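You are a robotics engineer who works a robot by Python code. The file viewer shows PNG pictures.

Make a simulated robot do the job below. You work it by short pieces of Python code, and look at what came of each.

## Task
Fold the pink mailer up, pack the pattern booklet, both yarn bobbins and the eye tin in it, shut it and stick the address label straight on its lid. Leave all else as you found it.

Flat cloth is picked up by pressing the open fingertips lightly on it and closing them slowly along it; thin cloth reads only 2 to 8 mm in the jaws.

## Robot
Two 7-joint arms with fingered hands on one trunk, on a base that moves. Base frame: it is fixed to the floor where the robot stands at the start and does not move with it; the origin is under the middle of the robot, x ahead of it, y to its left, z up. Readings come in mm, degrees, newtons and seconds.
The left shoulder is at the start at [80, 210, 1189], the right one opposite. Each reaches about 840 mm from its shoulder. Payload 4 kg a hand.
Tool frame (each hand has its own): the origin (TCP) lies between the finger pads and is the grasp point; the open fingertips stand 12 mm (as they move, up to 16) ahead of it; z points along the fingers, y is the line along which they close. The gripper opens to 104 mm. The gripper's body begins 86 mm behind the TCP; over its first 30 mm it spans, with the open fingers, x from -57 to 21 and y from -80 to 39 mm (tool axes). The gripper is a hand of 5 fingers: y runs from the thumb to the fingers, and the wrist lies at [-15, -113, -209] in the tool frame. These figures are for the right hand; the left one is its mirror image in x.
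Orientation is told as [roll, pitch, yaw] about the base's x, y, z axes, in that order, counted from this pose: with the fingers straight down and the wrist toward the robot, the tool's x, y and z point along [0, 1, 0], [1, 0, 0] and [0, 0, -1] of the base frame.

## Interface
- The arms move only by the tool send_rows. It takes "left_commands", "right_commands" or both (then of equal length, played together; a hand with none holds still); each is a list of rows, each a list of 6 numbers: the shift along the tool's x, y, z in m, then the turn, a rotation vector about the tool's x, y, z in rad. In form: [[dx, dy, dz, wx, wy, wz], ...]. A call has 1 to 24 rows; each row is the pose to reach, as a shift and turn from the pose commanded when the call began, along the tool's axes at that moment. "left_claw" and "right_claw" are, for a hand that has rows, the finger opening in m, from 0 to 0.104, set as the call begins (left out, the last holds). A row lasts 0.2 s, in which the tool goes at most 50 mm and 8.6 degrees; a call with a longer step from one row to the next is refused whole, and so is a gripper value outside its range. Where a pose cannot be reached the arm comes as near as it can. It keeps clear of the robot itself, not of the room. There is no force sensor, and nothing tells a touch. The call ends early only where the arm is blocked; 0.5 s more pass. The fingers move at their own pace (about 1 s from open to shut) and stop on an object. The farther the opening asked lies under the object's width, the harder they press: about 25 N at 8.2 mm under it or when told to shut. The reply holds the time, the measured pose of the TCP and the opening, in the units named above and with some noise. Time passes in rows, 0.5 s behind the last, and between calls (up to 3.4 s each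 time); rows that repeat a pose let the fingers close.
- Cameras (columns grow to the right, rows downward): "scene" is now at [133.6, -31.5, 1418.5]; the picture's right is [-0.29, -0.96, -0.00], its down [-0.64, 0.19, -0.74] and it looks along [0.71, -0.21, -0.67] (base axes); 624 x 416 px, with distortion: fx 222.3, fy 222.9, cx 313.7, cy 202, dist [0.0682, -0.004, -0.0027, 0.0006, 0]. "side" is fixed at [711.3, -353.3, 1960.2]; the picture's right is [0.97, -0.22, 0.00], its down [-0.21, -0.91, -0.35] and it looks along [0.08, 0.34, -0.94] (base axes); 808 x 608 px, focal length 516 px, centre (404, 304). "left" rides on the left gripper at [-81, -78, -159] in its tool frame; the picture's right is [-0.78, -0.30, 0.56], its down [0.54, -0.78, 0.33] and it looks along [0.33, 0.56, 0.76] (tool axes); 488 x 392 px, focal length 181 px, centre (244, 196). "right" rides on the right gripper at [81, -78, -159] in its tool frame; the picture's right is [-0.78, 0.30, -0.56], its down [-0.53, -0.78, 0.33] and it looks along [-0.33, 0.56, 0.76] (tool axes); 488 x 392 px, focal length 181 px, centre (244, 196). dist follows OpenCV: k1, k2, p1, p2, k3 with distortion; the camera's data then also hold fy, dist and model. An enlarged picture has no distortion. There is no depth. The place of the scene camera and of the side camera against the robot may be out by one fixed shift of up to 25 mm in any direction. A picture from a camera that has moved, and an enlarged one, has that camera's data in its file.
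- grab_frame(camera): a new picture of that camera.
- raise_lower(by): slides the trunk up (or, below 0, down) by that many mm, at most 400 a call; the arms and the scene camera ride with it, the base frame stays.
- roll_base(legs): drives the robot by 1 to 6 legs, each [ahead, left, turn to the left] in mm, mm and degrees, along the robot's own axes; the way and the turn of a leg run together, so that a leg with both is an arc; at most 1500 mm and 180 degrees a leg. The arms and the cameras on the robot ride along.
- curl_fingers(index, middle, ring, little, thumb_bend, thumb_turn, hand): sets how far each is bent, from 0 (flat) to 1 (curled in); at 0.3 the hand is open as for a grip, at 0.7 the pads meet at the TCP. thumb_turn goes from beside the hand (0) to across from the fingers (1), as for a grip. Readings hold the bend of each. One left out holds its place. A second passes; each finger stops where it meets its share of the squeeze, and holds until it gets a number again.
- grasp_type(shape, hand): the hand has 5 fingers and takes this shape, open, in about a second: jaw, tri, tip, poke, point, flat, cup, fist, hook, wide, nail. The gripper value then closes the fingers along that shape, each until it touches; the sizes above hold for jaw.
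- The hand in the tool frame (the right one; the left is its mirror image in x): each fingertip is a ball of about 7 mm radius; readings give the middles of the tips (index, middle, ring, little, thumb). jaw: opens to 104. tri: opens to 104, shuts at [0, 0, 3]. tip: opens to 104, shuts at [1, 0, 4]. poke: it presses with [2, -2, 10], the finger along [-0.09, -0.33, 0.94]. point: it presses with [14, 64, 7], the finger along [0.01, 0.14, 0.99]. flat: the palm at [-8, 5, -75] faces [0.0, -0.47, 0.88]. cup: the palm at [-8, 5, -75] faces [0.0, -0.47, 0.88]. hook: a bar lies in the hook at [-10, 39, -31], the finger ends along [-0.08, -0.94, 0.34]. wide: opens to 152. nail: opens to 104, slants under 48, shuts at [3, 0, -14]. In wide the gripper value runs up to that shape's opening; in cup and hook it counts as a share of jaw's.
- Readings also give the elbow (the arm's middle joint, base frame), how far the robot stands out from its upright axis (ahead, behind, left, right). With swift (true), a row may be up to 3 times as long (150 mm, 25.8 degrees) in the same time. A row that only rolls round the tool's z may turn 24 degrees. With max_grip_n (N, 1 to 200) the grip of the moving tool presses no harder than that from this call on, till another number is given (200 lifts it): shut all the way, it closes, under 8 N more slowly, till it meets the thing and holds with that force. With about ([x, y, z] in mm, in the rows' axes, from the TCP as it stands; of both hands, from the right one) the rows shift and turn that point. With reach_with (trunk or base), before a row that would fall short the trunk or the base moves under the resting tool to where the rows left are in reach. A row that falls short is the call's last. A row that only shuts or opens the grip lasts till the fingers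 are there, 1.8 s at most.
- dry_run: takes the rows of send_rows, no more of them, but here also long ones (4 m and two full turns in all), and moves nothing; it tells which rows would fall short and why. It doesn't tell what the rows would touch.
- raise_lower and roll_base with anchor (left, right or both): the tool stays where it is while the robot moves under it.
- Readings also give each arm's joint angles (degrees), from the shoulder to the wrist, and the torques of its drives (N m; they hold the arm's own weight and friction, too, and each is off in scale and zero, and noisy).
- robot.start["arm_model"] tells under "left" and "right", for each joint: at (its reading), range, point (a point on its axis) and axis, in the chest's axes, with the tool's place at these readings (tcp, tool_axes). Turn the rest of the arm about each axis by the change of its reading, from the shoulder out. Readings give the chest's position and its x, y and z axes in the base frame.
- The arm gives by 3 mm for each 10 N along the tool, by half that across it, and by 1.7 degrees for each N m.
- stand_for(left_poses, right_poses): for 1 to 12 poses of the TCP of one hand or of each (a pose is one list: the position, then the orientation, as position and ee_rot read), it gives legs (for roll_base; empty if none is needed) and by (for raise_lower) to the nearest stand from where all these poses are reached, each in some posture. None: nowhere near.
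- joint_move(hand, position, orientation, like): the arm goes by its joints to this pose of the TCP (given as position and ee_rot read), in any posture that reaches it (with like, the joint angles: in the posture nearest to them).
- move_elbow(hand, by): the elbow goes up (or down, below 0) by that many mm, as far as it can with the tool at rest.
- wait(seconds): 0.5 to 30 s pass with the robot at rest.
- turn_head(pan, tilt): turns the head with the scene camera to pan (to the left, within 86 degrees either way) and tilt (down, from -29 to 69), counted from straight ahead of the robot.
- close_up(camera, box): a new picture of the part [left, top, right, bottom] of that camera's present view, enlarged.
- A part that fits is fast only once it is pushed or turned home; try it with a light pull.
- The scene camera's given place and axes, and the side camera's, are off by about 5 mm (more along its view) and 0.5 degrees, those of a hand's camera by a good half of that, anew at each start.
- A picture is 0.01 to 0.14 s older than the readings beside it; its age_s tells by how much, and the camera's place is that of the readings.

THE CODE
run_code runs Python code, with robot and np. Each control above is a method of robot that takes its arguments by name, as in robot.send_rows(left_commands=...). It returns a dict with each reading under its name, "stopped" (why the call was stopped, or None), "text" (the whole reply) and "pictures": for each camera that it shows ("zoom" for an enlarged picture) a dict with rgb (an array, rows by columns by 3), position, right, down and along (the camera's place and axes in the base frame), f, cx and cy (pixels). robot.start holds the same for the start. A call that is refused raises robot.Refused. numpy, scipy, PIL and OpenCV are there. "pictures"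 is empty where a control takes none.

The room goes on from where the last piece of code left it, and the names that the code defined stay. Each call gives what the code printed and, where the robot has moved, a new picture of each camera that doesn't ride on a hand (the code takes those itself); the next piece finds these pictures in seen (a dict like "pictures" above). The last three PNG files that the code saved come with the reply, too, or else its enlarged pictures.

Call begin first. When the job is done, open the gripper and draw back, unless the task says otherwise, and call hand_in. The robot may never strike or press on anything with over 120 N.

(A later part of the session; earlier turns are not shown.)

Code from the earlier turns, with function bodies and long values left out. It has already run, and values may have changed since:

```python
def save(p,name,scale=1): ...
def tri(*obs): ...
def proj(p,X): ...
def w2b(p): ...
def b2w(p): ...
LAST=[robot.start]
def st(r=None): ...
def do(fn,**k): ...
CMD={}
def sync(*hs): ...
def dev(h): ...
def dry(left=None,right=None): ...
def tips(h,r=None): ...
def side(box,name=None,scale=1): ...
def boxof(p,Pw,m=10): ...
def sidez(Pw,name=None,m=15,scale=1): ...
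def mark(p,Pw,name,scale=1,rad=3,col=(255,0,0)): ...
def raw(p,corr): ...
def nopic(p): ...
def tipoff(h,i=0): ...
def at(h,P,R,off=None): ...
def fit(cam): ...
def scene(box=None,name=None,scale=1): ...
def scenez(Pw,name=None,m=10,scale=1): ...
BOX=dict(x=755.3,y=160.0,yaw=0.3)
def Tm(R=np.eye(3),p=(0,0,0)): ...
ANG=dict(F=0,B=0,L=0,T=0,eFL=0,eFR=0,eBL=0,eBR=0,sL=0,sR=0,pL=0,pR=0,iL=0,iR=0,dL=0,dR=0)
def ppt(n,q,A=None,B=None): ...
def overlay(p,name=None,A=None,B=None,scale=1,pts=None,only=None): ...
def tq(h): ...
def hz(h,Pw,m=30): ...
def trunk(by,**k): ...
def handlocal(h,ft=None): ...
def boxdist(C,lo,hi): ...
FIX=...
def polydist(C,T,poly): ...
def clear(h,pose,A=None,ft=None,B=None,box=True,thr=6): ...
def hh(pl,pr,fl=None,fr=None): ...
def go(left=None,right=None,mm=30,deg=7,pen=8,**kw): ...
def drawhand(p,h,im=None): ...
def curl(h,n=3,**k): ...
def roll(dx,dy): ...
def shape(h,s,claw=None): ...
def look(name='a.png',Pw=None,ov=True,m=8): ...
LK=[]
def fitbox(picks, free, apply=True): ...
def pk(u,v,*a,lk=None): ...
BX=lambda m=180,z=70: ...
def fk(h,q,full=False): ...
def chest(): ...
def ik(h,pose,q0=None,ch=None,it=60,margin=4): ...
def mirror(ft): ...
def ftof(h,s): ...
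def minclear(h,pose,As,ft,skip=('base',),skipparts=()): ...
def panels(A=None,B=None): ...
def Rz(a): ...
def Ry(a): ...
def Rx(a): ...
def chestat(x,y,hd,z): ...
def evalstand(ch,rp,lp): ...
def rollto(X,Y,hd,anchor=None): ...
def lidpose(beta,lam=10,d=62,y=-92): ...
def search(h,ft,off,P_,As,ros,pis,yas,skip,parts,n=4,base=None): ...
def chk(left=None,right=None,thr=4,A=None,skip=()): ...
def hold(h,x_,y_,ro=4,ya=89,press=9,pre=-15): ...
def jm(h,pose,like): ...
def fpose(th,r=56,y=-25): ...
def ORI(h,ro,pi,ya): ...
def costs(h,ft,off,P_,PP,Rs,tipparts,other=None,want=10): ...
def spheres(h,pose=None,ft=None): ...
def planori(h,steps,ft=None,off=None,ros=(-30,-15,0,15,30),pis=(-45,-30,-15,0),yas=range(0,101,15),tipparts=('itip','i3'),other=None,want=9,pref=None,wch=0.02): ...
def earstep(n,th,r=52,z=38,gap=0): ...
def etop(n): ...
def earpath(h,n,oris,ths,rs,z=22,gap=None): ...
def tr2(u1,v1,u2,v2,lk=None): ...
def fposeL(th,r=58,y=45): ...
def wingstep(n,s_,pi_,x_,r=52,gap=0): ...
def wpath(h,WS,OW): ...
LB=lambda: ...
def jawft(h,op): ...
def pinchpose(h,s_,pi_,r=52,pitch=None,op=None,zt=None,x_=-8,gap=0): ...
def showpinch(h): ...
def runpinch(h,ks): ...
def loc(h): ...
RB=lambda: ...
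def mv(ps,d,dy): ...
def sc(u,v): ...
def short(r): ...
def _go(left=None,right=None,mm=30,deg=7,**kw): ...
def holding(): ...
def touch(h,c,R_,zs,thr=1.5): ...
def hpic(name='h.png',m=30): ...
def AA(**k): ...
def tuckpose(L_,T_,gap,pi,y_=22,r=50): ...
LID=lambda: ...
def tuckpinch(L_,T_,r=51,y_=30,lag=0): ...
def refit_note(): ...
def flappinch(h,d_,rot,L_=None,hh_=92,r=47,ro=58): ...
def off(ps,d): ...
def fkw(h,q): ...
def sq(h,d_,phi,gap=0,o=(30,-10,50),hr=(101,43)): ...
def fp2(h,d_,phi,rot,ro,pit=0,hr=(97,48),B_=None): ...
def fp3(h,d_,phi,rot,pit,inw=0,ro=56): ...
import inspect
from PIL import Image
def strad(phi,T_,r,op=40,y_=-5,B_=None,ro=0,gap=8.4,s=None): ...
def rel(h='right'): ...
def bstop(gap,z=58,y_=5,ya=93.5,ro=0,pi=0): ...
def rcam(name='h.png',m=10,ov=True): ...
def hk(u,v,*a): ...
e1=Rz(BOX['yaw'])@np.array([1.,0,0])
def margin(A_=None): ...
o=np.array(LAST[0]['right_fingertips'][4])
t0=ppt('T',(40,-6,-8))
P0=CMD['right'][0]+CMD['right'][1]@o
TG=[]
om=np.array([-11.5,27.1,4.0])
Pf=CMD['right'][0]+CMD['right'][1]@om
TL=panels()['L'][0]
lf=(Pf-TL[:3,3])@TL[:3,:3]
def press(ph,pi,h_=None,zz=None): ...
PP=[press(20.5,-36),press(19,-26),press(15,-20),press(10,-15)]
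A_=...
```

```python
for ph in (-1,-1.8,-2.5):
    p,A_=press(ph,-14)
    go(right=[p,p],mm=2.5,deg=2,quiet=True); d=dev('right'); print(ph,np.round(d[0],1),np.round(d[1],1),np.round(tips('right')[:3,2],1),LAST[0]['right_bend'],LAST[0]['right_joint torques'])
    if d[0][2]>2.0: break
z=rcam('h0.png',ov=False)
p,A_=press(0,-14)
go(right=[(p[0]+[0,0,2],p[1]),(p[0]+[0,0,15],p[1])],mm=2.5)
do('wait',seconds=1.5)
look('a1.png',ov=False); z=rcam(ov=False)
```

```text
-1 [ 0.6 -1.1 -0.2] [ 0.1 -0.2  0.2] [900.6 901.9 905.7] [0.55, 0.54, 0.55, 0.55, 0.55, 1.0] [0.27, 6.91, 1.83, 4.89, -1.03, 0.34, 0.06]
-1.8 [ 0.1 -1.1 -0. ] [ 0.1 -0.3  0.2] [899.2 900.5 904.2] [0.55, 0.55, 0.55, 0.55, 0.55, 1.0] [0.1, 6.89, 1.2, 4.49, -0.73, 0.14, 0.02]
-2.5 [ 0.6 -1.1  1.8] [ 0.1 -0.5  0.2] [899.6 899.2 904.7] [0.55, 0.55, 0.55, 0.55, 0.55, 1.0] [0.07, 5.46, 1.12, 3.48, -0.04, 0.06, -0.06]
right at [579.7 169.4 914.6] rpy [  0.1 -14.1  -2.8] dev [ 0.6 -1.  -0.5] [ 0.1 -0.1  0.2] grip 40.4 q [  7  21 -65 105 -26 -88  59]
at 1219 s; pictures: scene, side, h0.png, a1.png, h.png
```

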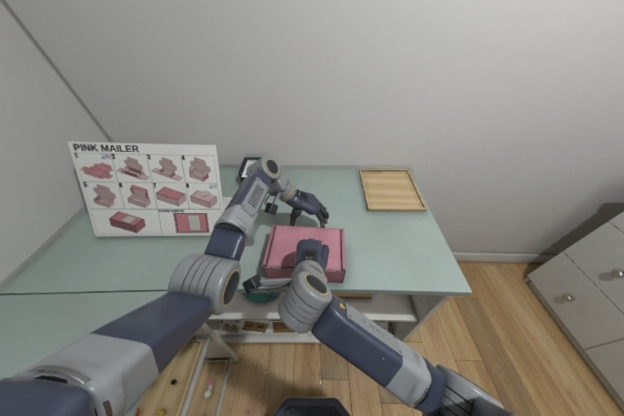

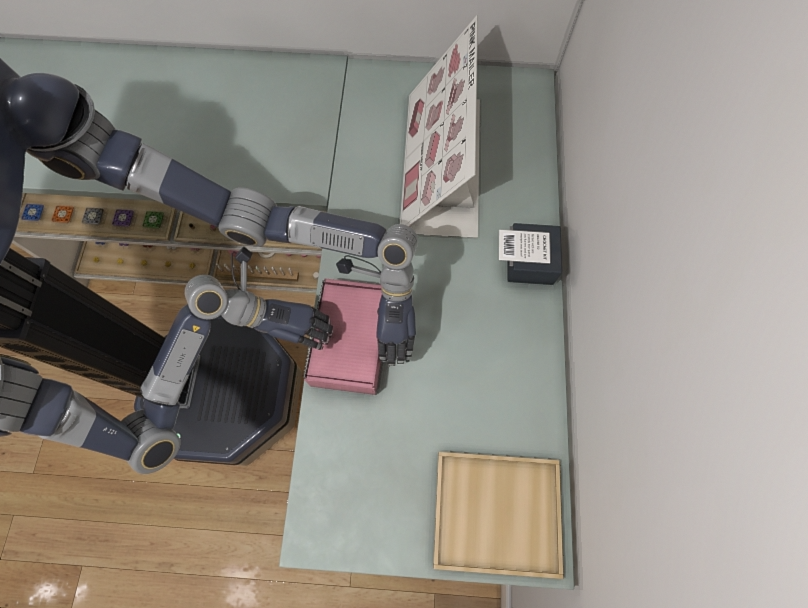

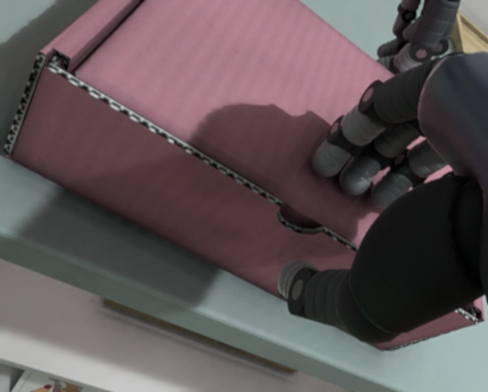

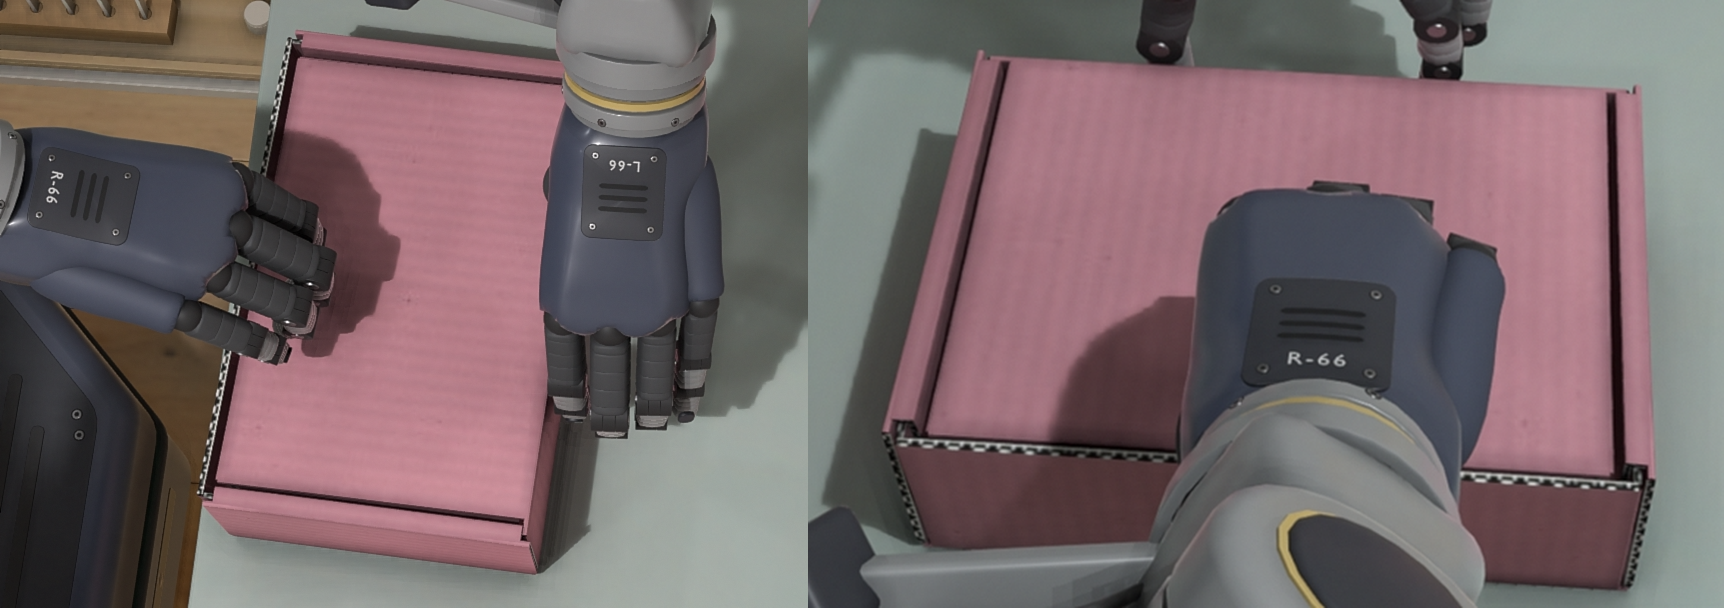

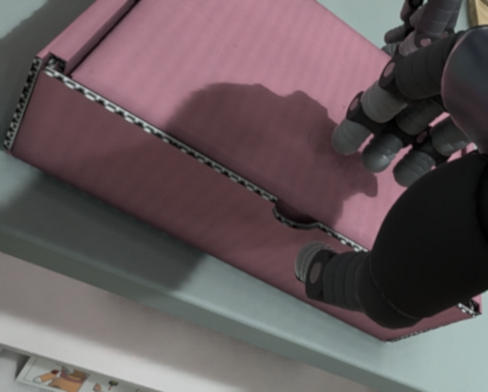

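```python
ANG.update(L=180-ANG['B']+1.5,T=90)
pl=CMD['left']; pr_=CMD['right']
Wl=[(pl[0]+6*e1+[0,0,10],pl[1]),(pl[0]+6*e1+[0,10,60],pl[1]),(np.array([700,290,990.]),ORI('left',5,-15,50)),(np.array([610,390,990.]),ORI('left',10,-25,15))]
Wr=[(pr_[0]+[0,0,15],pr_[1]),(pr_[0]+[-5,-10,45],pr_[1]),(np.array([580,60,980.]),ORI('right',5,-20,5)),(np.array([590,-60,980.]),ORI('right',10,-25,10))]
w=chk(left=Wl,right=Wr); r=dry(left=Wl,right=Wr)
if 'every row' in r['text']: go(left=Wl,right=Wr,mm=20,deg=6)
look('a1.png')
a=scenez(np.array([[760,455,819],[760,885,819],[900,455,1080],[900,885,1080]],float),'card.png',4)
DP=np.array([[960,330,819],[1125,330,819],[960,480,915],[1125,480,915]],float)
a=sidez(DP,None,4); b=scenez(DP,None,2)
ib=np.array(Image.fromarray(b['rgb']).resize((int(b['rgb'].shape[1]*608/b['rgb'].shape[0]),608)))
save(np.hstack([a['rgb'][:608],ib]),'d.png')
```

```text
chk {} hands ('cam', 'palm', 82.4)
every row is in reach
left fingertips at the last pose, as now bent (base frame): [[731.0, 166.0, 1007.0], [740.0, 180.0, 1005.0], [749.0, 194.0, 1005.0], [755.0, 211.0, 1018.0], [661.0, 216.0, 967.0]]
right fingertips at the last pose, as now bent (base frame): [[574.0, -228.0, 988.0], [573.0, -245.0, 985.0], [570.0, -262.0, 986.0], [566.0, -278.0, 995.0], [524.0, -228.0, 965.0]]
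left at [609.7 390.7 991. ] rpy [-10.1 -24.8 -14.9] dev [-0.3  0.7  1. ] [-0.   0.2  0.1] grip 83.2 q [ 10   9  20 116  44 -81 -34]
right at [592.4 -61.7 979.8] rpy [ 10.1 -25.    9.9] dev [ 2.4 -1.7 -0.2] [ 0.1  0.  -0.1] grip 40.4 q [ 61  -1 -37 122  39 -72 -28]
at 1223 s; pictures: scene, side, a1.png, card.png, d.png
```

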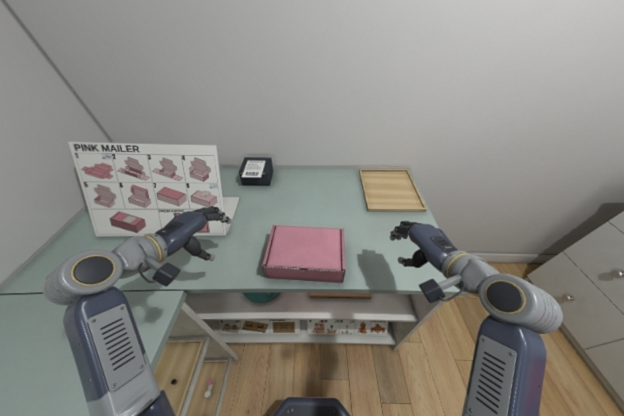

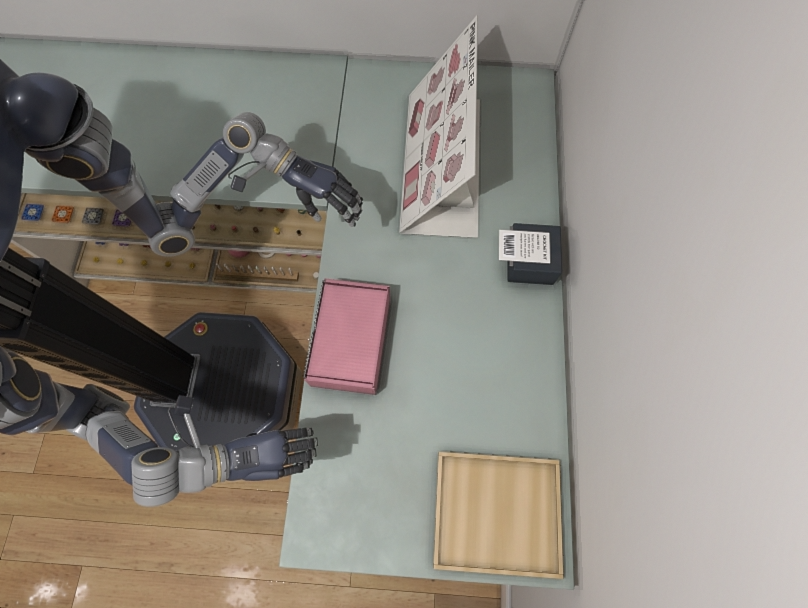

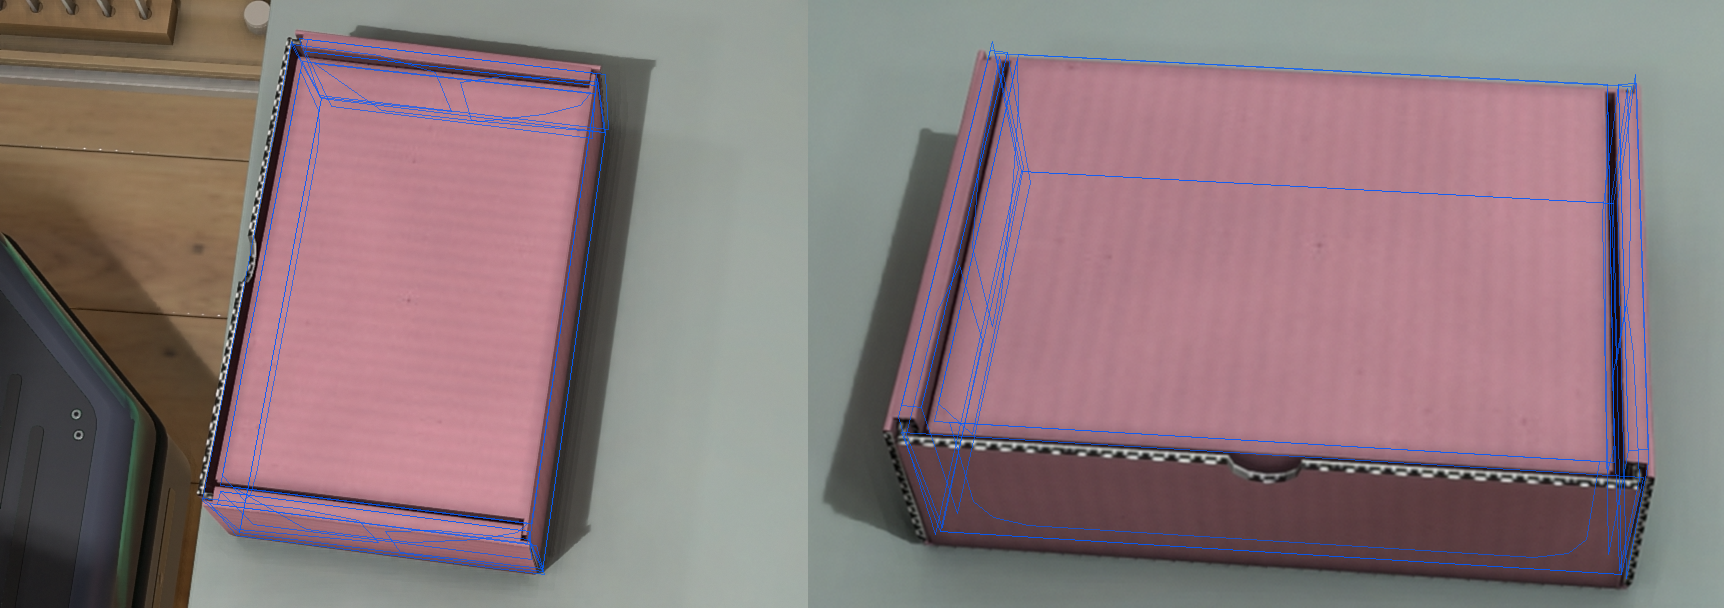

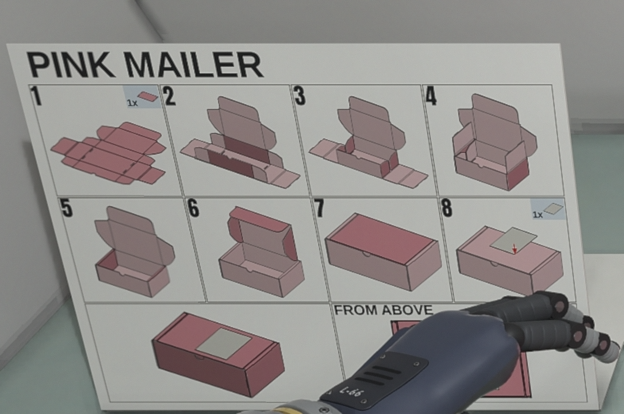

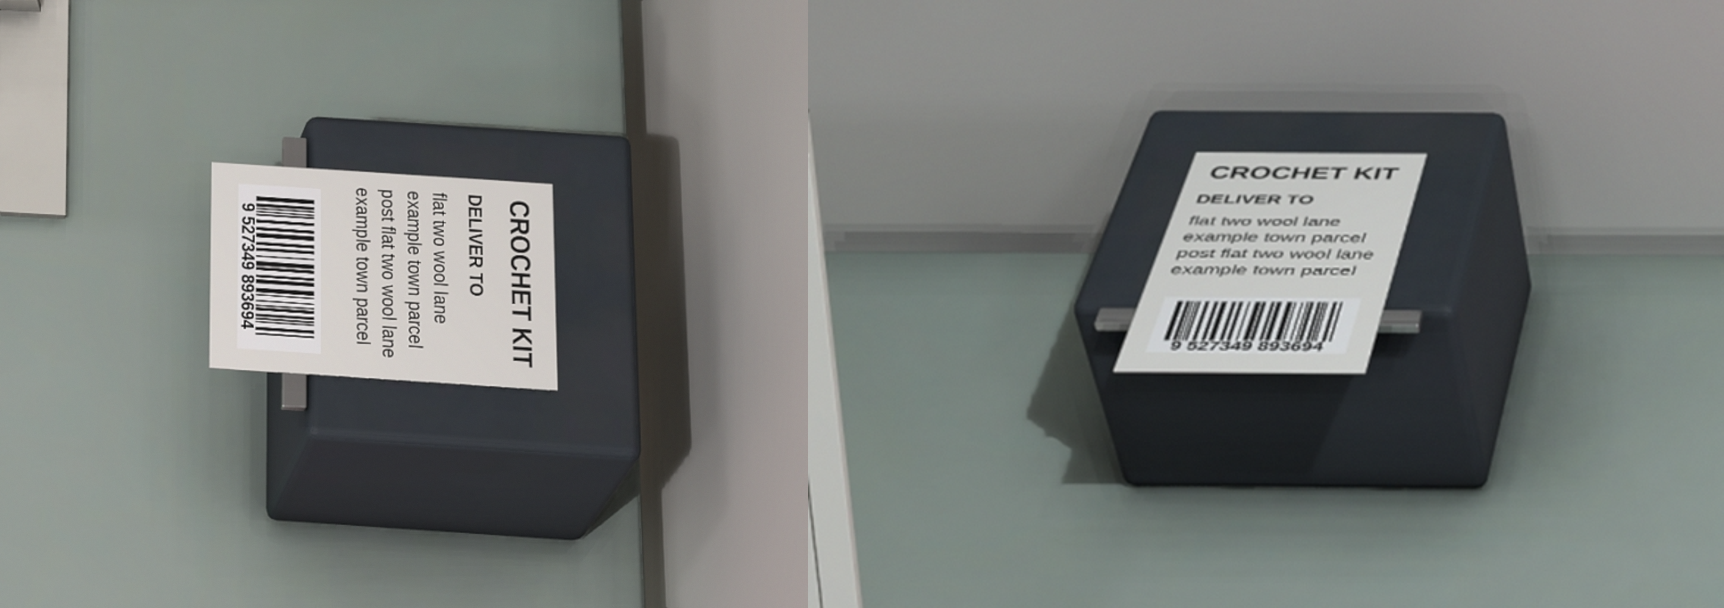

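```python
shape('right','tri')
for c in(0.03,0.016,0.0):
    r=go(right=[CMD['right']]*6,right_claw=c,max_grip_n=15,quiet=True); print(c,r['right_fingertips'],r['right_bend'],r['right_grip_width'])
hpic('h.png',25)
r=go(right=[CMD['right']]*4,right_claw=0.024,quiet=True); FT24=np.array(r['right_fingertips']); print(FT24)
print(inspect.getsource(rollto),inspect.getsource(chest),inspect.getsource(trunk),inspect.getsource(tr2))
```

```text
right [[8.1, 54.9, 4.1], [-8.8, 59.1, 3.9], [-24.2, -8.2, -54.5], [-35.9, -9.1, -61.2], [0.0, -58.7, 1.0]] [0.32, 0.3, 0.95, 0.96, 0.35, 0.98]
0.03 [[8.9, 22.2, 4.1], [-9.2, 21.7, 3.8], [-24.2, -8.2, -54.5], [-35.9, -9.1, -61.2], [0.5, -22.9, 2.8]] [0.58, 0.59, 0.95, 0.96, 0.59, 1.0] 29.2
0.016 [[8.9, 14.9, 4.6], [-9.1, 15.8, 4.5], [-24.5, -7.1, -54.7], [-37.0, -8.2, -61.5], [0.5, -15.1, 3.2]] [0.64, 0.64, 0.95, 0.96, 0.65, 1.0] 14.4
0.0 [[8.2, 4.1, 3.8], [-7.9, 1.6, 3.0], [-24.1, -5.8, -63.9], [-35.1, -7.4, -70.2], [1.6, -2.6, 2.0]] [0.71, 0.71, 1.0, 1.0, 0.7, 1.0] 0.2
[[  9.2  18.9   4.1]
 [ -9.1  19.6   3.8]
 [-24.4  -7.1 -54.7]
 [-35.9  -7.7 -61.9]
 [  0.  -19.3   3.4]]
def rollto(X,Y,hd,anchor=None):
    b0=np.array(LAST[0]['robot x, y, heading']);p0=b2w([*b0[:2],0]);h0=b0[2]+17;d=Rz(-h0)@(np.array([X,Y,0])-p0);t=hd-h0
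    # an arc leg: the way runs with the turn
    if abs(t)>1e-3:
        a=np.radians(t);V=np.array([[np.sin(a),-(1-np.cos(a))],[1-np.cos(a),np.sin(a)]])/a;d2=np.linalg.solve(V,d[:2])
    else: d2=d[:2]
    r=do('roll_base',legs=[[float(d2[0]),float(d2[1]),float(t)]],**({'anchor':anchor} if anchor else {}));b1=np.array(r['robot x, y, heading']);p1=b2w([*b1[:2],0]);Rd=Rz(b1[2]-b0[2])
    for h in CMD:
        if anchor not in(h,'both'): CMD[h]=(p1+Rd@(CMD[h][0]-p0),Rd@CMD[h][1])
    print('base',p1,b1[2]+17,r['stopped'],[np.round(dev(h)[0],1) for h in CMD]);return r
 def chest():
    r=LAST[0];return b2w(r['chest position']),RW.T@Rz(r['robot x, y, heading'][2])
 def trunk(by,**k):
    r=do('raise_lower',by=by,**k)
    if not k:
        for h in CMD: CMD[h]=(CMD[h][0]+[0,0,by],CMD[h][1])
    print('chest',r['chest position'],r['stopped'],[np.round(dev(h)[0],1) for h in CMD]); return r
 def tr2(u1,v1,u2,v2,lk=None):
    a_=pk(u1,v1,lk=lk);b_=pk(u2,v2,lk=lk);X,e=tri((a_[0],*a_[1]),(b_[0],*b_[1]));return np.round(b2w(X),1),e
at 1234 s; pictures: scene, side, h.png
```

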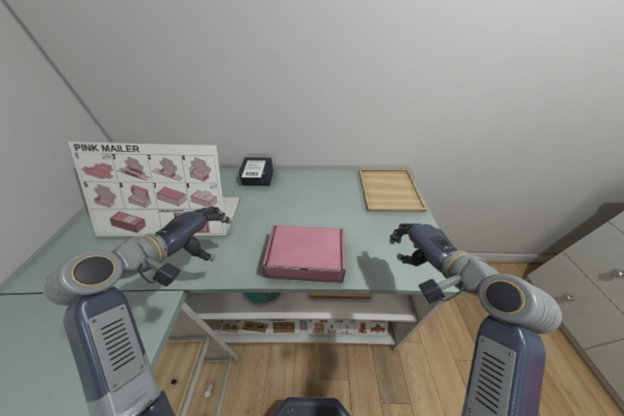

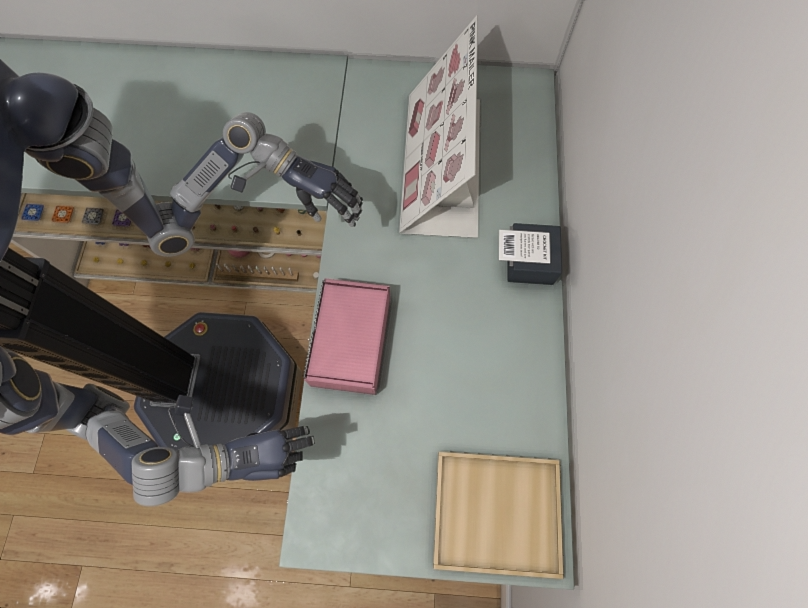

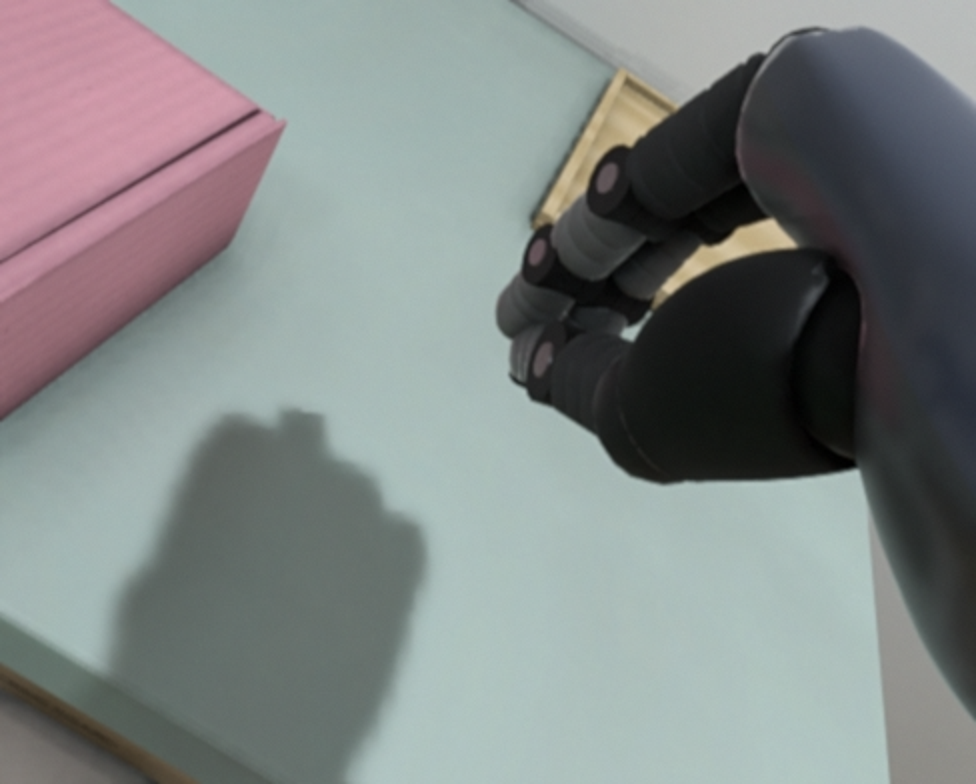

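```python
RU0=np.array([[0,-1,0],[0,0,-1],[1,0,0]],float).T
def RU(ya=0,tilt=0): return Rz(ya)@Ry(tilt)@RU0
cp0,cR0=chest(); b0=b2w([*LAST[0]['robot x, y, heading'][:2],0]); print(cp0,b0)
def chat(X,Y,hd,zc): return (np.array([X,Y,0])+Rz(hd)@(cR0.T@(cp0-b0)*[1,1,0])+[0,0,zc],Rz(hd))
seeds=[[-20,20,-30,80,0,-30,150],[-20,20,-30,80,60,-30,100],[-20,20,-30,80,120,30,50],[0,10,-50,90,150,30,20],[0,0,0,90,-60,-30,-120],[0,0,0,90,-150,30,-30]]
def iks(h,p,ch):
    out=[]
    for s in seeds:
        q,e,a,el=ik(h,p,s,ch,it=80)
        if e<2 and a<1 and not any(np.abs(q-o[0]).max()<25 for o in out): out.append((q,el))
    return [(np.round(q).astype(int).tolist(),np.round(el).astype(int).tolist()) for q,el in out]
for st_ in((270,190,15,1244),(270,190,20,1150),(270,190,30,1244)):
  for ya in(10,20):
    p=(np.array([980,400,896.]),RU(ya)); print(st_,ya,clear('right',p,ft=FT24,thr=25)); 
    for o_ in iks('right',p,chat(*st_)): print('    ',o_)
for st_ in((131,157,0,1244),(80,157,0,1244),(100,200,10,1244)):
    p=(np.array([605,171,930.]),Rz(-3)@Ry(20)@Rz(15)@RU0); print(st_)
    for o_ in iks('right',p,chat(*st_)): print('    ',o_)
```

```text
[ 131.96  153.59 1243.4 ] [131.7  157.17   0.  ]
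(270, 190, 15, 1244) 10 [('disp', 'itip', -17.6), ('card0', 'l1', 22.2), ('card1', 'palm', 14.5), ('card2', 'palm', 14.5), ('card3', 'palm', 14.5), ('card4', 'palm', 14.5), ('card5', 'palm', 14.5)]
     ([-27, 54, -12, 25, 144, 42, 63], [573, 156, 1051])
     ([-26, 54, -17, 25, -33, -43, -116], [577, 152, 1051])
     ([-16, 66, -91, 25, -159, 44, 85], [644, 130, 1121])
(270, 190, 15, 1244) 20 [('disp', 'itip', -19.0)]
     ([-21, 48, -17, 36, 158, 38, 45], [573, 123, 1029])
     ([-21, 48, -17, 36, -22, -38, -135], [573, 124, 1029])
     ([-7, 65, -94, 36, -160, 38, 79], [660, 89, 1120])
(270, 190, 20, 1150) 10 [('disp', 'itip', -17.6), ('card0', 'l1', 22.2), ('card1', 'palm', 14.5), ('card2', 'palm', 14.5), ('card3', 'palm', 14.5), ('card4', 'palm', 14.5), ('card5', 'palm', 14.5)]
     ([-20, 50, -12, 50, 153, 59, 47], [584, 153, 942])
     ([-20, 50, -13, 50, -27, -59, -133], [585, 152, 942])
     ([1, 71, -86, 50, -160, 61, 79], [690, 92, 1052])
(270, 190, 20, 1150) 20 [('disp', 'itip', -19.0)]
     ([-52, 69, 85, 57, -60, -30, 168], [484, 288, 1041])
     ([-22, 45, 1, 57, 158, 54, 27], [563, 151, 925])
     ([-16, 46, -13, 57, -16, -55, -148], [582, 130, 927])
     ([8, 68, -84, 57, -160, 54, 69], [692, 56, 1039])
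(270, 190, 30, 1244) 10 [('disp', 'itip', -17.6), ('card0', 'l1', 22.2), ('card1', 'palm', 14.5), ('card2', 'palm', 14.5), ('card3', 'palm', 14.5), ('card4', 'palm', 14.5), ('card5', 'palm', 14.5)]
     ([-33, 83, 142, 51, -66, 11, 130], [569, 317, 1224])
     ([-11, 38, -9, 51, 146, 50, 54], [573, 153, 996])
     ([-11, 38, -9, 51, -35, -50, -127], [572, 154, 995])
     ([12, 68, -106, 51, -160, 55, 98], [716, 112, 1138])
(270, 190, 30, 1244) 20 [('disp', 'itip', -19.0)]
     ([-45, 54, 84, 58, -45, -24, 167], [489, 284, 1068])
     ([-5, 34, -13, 58, 158, 45, 38], [570, 127, 984])
     ([-7, 33, -8, 58, -23, -44, -144], [565, 133, 984])
(131, 157, 0, 1244)
     ([-99, 49, 90, 104, -37, -67, 167], [155, 164, 1046])
     ([-80, 20, 49, 104, 160, 83, 15], [210, 33, 957])
     ([-20, 15, -22, 104, -8, -87, -148], [267, -42, 950])
     ([20, 49, -90, 104, -160, 82, 70], [414, -153, 1048])
(80, 157, 0, 1244)
     ([-85, 47, 80, 95, -35, -69, 167], [157, 163, 1038])
     ([-68, 27, 45, 95, 160, 79, 8], [191, 65, 971])
     ([-20, 22, -18, 95, -4, -84, -152], [249, -30, 959])
     ([17, 46, -79, 95, -160, 79, 59], [356, -137, 1033])
(100, 200, 10, 1244)
     ([-88, 36, 90, 112, -24, -76, 166], [170, 174, 1000])
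     ([92, -35, -91, 112, -24, -77, 167], [170, 172, 999])
     ([-87, 26, 82, 112, 160, 80, -5], [179, 130, 974])
     ([-10, 7, -10, 112, -5, -86, -160], [233, 7, 944])
     ([47, 47, -97, 112, -160, 80, 64], [378, -146, 1043])
at 1234 s; pictures: none, as the robot has not moved
```

```python
FIX['disp']=((1004,340,819),(1120,472,895)); FIX['bar']=((996,350,887),(1005,458,895))
ST=(270,190,30,1290)
PG=(np.array([980,400,896.]),RU(15))
print(clear('right',PG,ft=FT24,thr=30)); print(iks('right',PG,chat(*ST)))
PA=(PG[0]-60*PG[1][:,2]+[0,0,0],PG[1]); print(clear('right',PA,ft=FT24,thr=30),iks('right',PA,chat(*ST)))
trunk(47)
cp,cR=chest(); q0=np.array(LAST[0]['right_joint angles'])
Pready=(np.array([640,-40,1010.]),RU(-10,8)); qr,e,a,el=ik('right',Pready,[0,10,-15,110,-10,-70,-148]); print(np.round(qr),e,el)
Q=[q0+(qr-q0)*t for t in np.linspace(0,1,9)]
for q in Q:
    p,el=fkw('right',q); print(np.round(p[0]),np.round(el),clear('right',p,thr=70),hh(CMD['left'],p))
```

```text
[('disp', 'itip', 10.7), ('card0', 'l1', 26.4), ('card1', 'l1', 21.1), ('card2', 'l1', 21.1), ('card3', 'l1', 21.1), ('card4', 'l1', 21.1), ('card5', 'l1', 21.1), ('bar', 'itip', 6.8)]
[([-35, 71, 127, 46, -74, 3, 154], [549, 312, 1204]), ([-9, 35, -10, 46, 146, 40, 53], [569, 142, 1035]), ([-10, 35, -9, 46, -35, -40, -127], [567, 143, 1035]), ([-37, 68, 120, 46, -158, -1, -115], [538, 311, 1188])]
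[] [([-55, 59, 107, 62, -54, -10, 164], [449, 306, 1142]), ([-11, 24, -12, 62, 145, 47, 53], [527, 111, 1009]), ([-11, 24, -11, 62, -35, -47, -127], [526, 112, 1009]), ([-49, 69, 124, 62, -159, 5, -110], [480, 327, 1194])]
chest [170.7, 109.1, 1289.0] None [array([-0.5,  1. ,  0. ]), array([ 1.4, -0.7, -0.5])]
[   1.    4.  -16.  115.  -17.  -78. -157.] 0.050342492141882564 [210.71 -60.43 988.84]
[ 588.  -62. 1027.] [188. -40. 990.] [] ('cam', 'cam', 367.6)
[ 589.  -66. 1004.] [188. -45. 990.] [] ('cam', 'cam', 362.7)
[591. -73. 988.] [190. -50. 989.] [] ('cam', 'cam', 372.8)
[596. -78. 980.] [192. -54. 989.] [] ('itip', 'palm', 386.7)
[603. -81. 979.] [195. -57. 989.] [] ('cam', 'wrist', 380.2)
[613. -79. 983.] [199. -59. 989.] [] ('cam', 'wrist', 360.5)
[623. -72. 991.] [203. -61. 989.] [] ('cam', 'wrist', 340.0)
[ 632.  -59. 1000.] [207. -61. 989.] [] ('cam', 'wrist', 318.8)
[ 640.  -40. 1010.] [211. -60. 989.] [] ('cam', 'wrist', 297.1)
at 1235 s; pictures: scene, side
```

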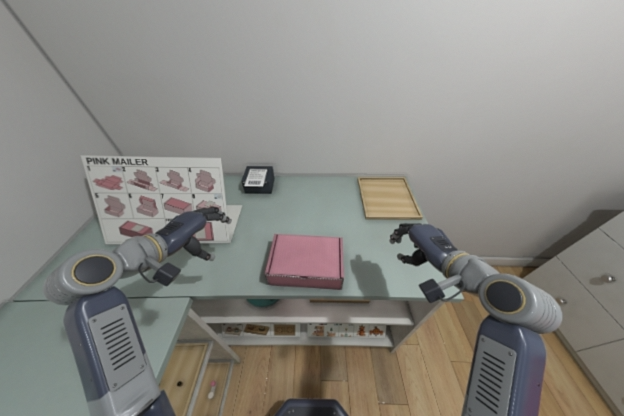

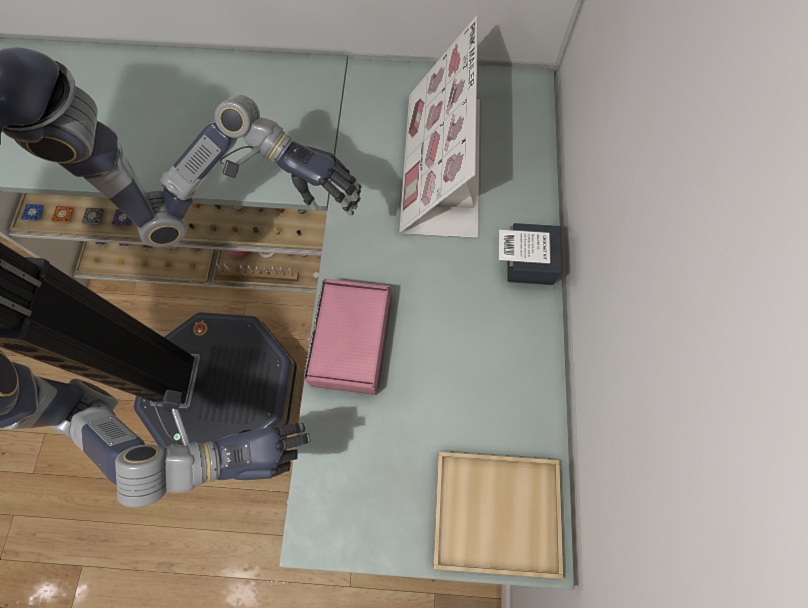

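```python
Qp=[fkw('right',q)[0] for q in Q[1:]]
r=dry(right=Qp)
if 'every row' in r['text']:
    go(right=Qp,mm=25,deg=8)
print(LAST[0]['stands out'],LAST[0]['right_elbow'],LAST[0]['left_elbow'])
# where the hands and elbows would pass during the drive
b0=b2w([*LAST[0]['robot x, y, heading'][:2],0])
for t in (0.25,0.5,0.75,1):
    b=b0+(np.array([270,190,0])-b0)*t; Rd=Rz(30*t)
    print(t,[(h,np.round(b+Rd@(CMD[h][0]-b0)),np.round(b+Rd@(b2w(LAST[0][h+'_elbow'])-b0)),clear(h,(b+Rd@(CMD[h][0]-b0),Rd@CMD[h][1]),thr=70)) for h in CMD])
```

```text
every row is in reach
right fingertips at the last pose, as now bent (base frame): [[599.0, -235.0, 990.0], [607.0, -219.0, 990.0], [565.0, -180.0, 1024.0], [564.0, -167.0, 1026.0], [607.0, -229.0, 1029.0]]
right at [ 641.2  -39.6 1010.5] rpy [  0.3  82.2 170.1] dev [1.2 0.4 0.5] [-0.1 -0.2 -0.2] grip 23.0 q [  41    6  -58  116  -16  -78 -153]
[543.0, 270.0, 392.0, 301.0] [177.9, -139.6, 989.9] [333.2, 278.8, 992.0]
0.25 [('left', array([ 610.,  459., 1037.]), array([244., 384., 992.]), []), ('right', array([ 696.,   36., 1010.]), array([276., -61., 990.]), [])]
0.5 [('left', array([ 603.,  522., 1037.]), array([249., 401., 992.]), []), ('right', array([ 743.,  115., 1010.]), array([339., -36., 990.]), [])]
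0.75 [('left', array([ 588.,  580., 1037.]), array([254., 413., 992.]), []), ('right', array([ 781.,  194., 1010.]), array([400.,  -8., 990.]), [])]
1 [('left', array([ 568.,  631., 1037.]), array([258., 422., 992.]), []), ('right', array([ 809.,  273., 1010.]), array([458.,  23., 990.]), [])]
at 1240 s; pictures: scene, side
```

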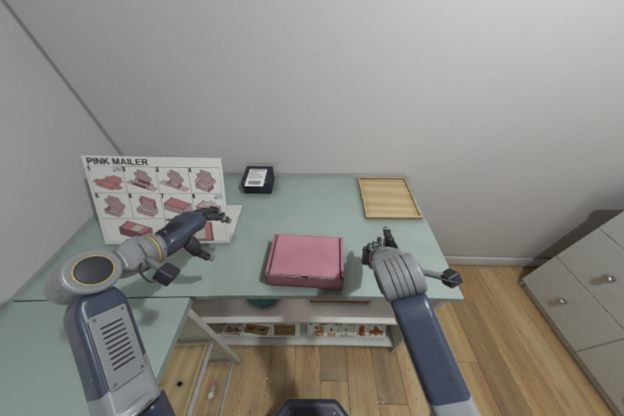

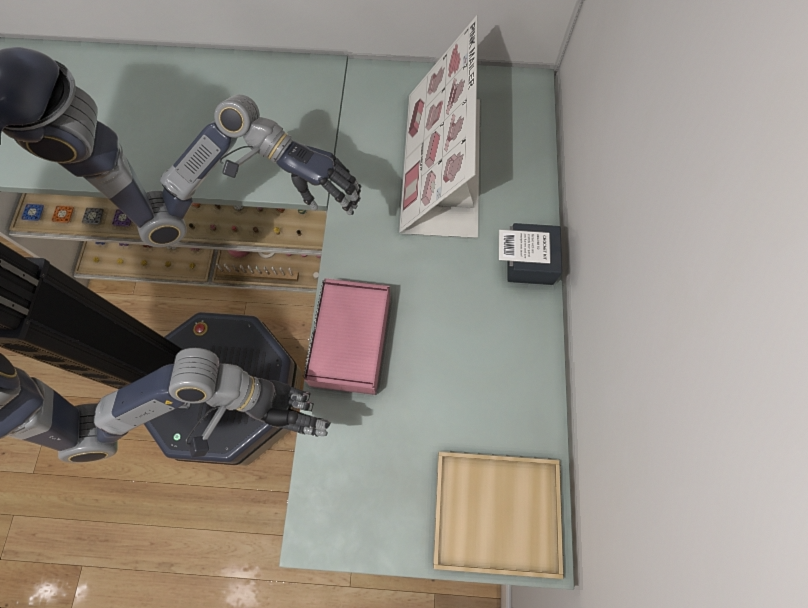

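```python
rollto(265,180,30); do('wait',seconds=1); sync('left'); sync('right'); st()
do('turn_head',pan=-14,tilt=38)
a=sidez(DP,None,4); b=scenez(DP,None,2); s=608/b['rgb'].shape[0]
ib=np.array(Image.fromarray(b['rgb']).resize((int(b['rgb'].shape[1]*s),608)))
save(np.hstack([a['rgb'][:608],ib]),'d.png'); LK[:]=[a,b,s,a['rgb'].shape[1]]
```

```text
base [264.68 179.53   0.  ] 30.3 None [array([-0.1,  1.9,  1.4]), array([1.6, 3. , 0.1])]
left W [ 559.3  624.  1038. ] rot [-10.1, -24.7, -1.7] grip 83.2 q [9.1, 8.9, 20.9, 115.9, 44.3, -81.3, -33.6]
right W [ 805.5  267.6 1010.2] rot [-1.3, 82.3, -178.2] grip 23.0 q [40.5, 5.9, -58.0, 115.7, -15.7, -78.3, -153.0]
base [305.7, 94.3, 13.3] W [264.77 179.56] chest z 1289.7 stopped None t 1243.6
at 1245 s; pictures: scene, side, d.png
```

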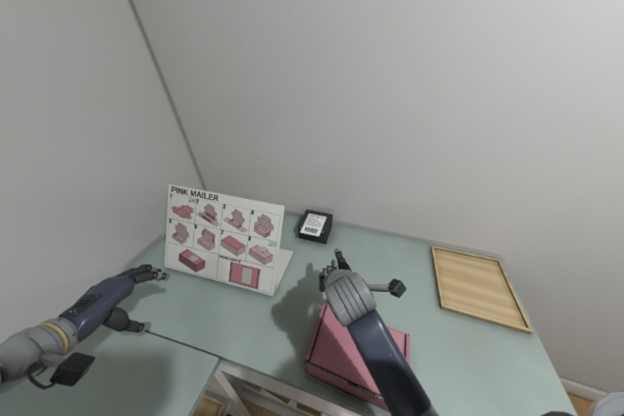

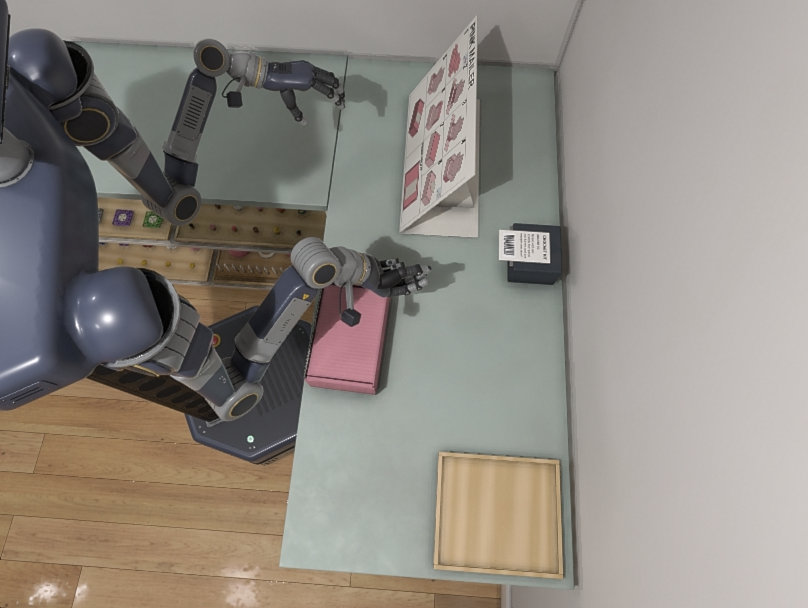

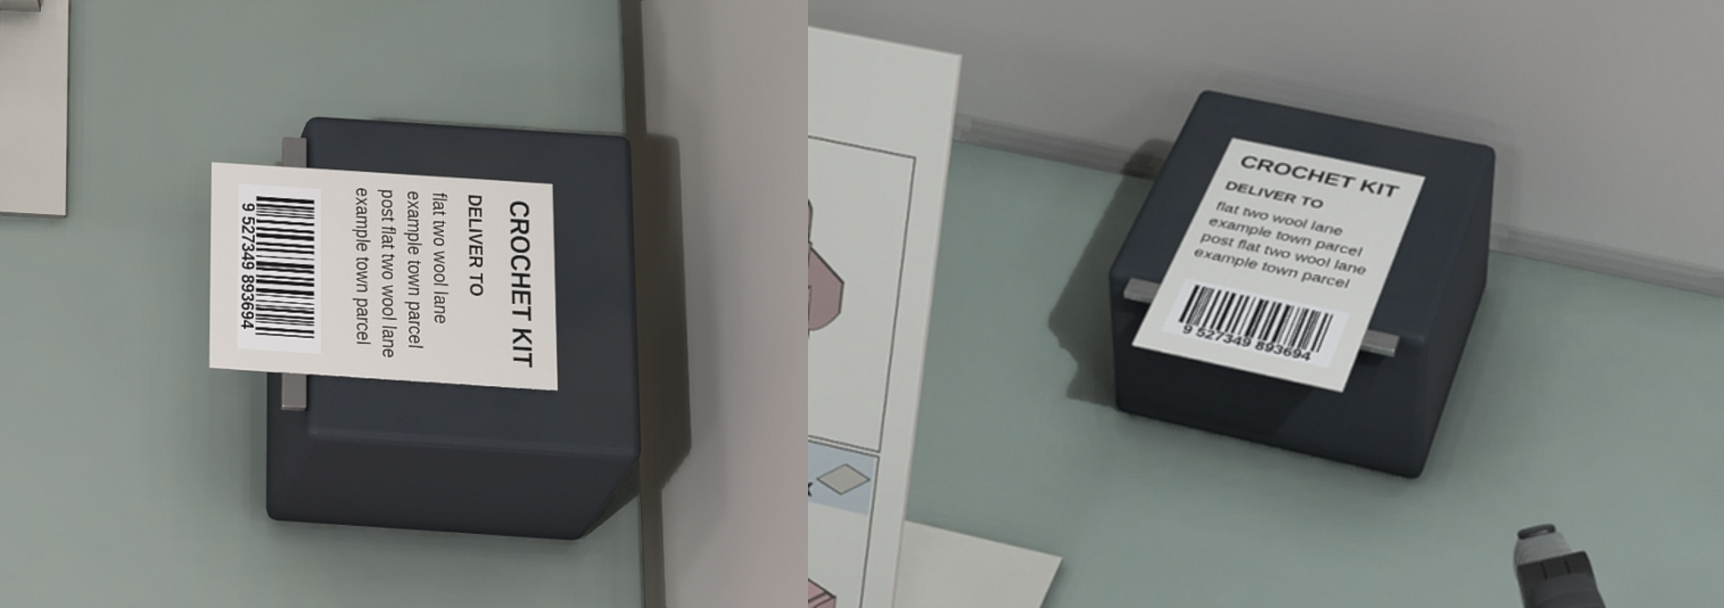

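```python
LC=[tr2(212,162,1132,346),tr2(209,368,1343,391),tr2(557,390,1425,178),tr2(552,184,1233,138)]
print(LC); print('bar',tr2(283,138,1126,290),tr2(282,408,1397,348))
LC=np.array([c[0] for c in LC])
fc=(LC[0]+LC[1])/2
PG=(np.array([fc[0]+7.5,fc[1]-2,fc[2]]),RU(15))
PA=(PG[0]-60*PG[1][:,2],PG[1])
Wr=[(PA[0]+[-25,-25,50],RU(15,3)),PA]
w=chk(right=Wr,thr=15); r=dry(right=Wr+[PG])
if 'every row' in r['text'] and not w:
    go(right=Wr,mm=15,deg=5,right_claw=0.03)
print(b2w(LAST[0]['right_elbow']))
z=hz('right',np.vstack([LC,tips('right')]),25); save(np.array(Image.fromarray(z['rgb']).resize((976,784),Image.LANCZOS)),'h.png')
```

```text
[(array([972.9, 443.3, 893.2]), [0.4, 0.4]), (array([972.5, 366.3, 894.6]), [0.5, 0.5]), (array([1086.7,  366.9,  894.6]), [0.5, 0.5]), (array([1086.7,  442.9,  895.2]), [0.7, 0.7])]
bar (array([996.5, 453.8, 895. ]), [0.8, 0.8]) (array([996.4, 353.5, 895.7]), [0.8, 0.8])
chk {} hands ('itip', 'wrist', 250.2)
every row is in reach
right fingertips at the last pose, as now bent (base frame): [[1057.0, 90.0, 875.0], [1058.0, 108.0, 875.0], [1000.0, 126.0, 901.0], [993.0, 137.0, 902.0], [1057.0, 99.0, 914.0]]
right at [922.1 387.5 893.4] rpy [  52.4   89.7 -112.8] dev [-0.2  0.3 -0.5] [-0.3  0.1 -0.2] grip 28.0 q [  12   34  -55   60  -22  -54 -110]
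[ 592.69   72.87 1034.8 ]
at 1248 s; pictures: scene, side, h.png
```

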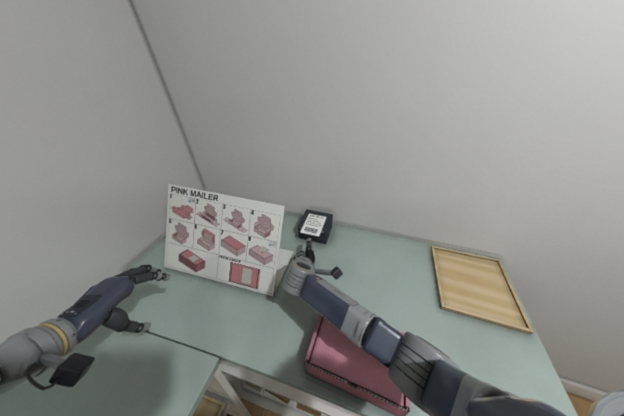

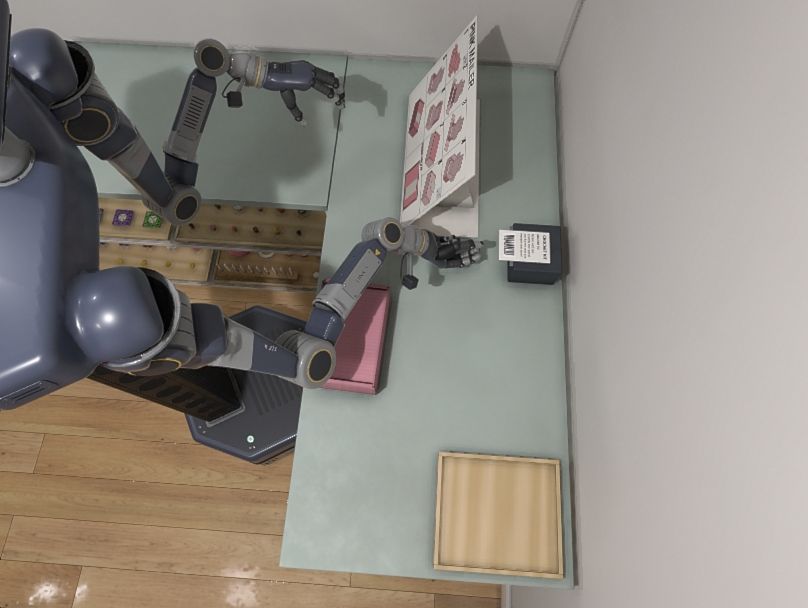

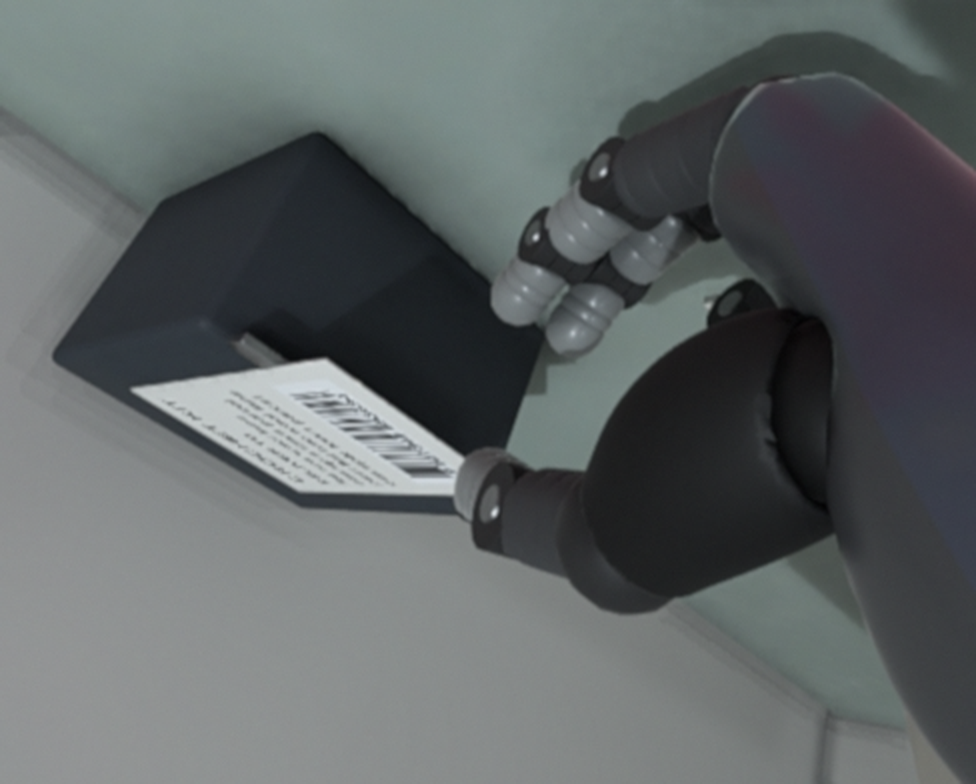

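```python
print(z['rgb'].shape)
k=976/z['rgb'].shape[1]
print('corners',np.round(proj(z,w2b(LC))*k,1).tolist())
print('tips',np.round(proj(z,w2b(tips('right')))*k,1).tolist())
for (u,v),(us,vs) in zip(((327,359),(131,388),(298,492)),((209,368),(557,390),(552,184))):
    X,e=tri((z,u/k,v/k),(LK[0],us,vs)); print(np.round(b2w(X),1),e)
P=np.vstack([tips('right')[[0,1,4]],LC]); a=sidez(P,None,6)
print('side tips',np.round(proj(a,w2b(tips('right')[[0,1,4]])),1).tolist()); save(a['rgb'],'t.png')
```

```text
(392, 488, 3)
corners [[512.6, 494.5], [318.9, 360.9], [122.5, 390.2], [292.9, 493.8]]
tips [[510.7, 291.8], [568.8, 326.0], [782.9, 429.6], [858.2, 456.2], [481.1, 487.8]]
[972.4 367.3 892.9] [0.7, 0.7]
[1087.1  368.3  892.3] [0.7, 0.7]
[1086.7  443.7  893.6] [0.7, 0.7]
side tips [[77.3, 415.7], [58.7, 352.9], [90.1, 299.1]]
at 1248 s; pictures: t.png
```

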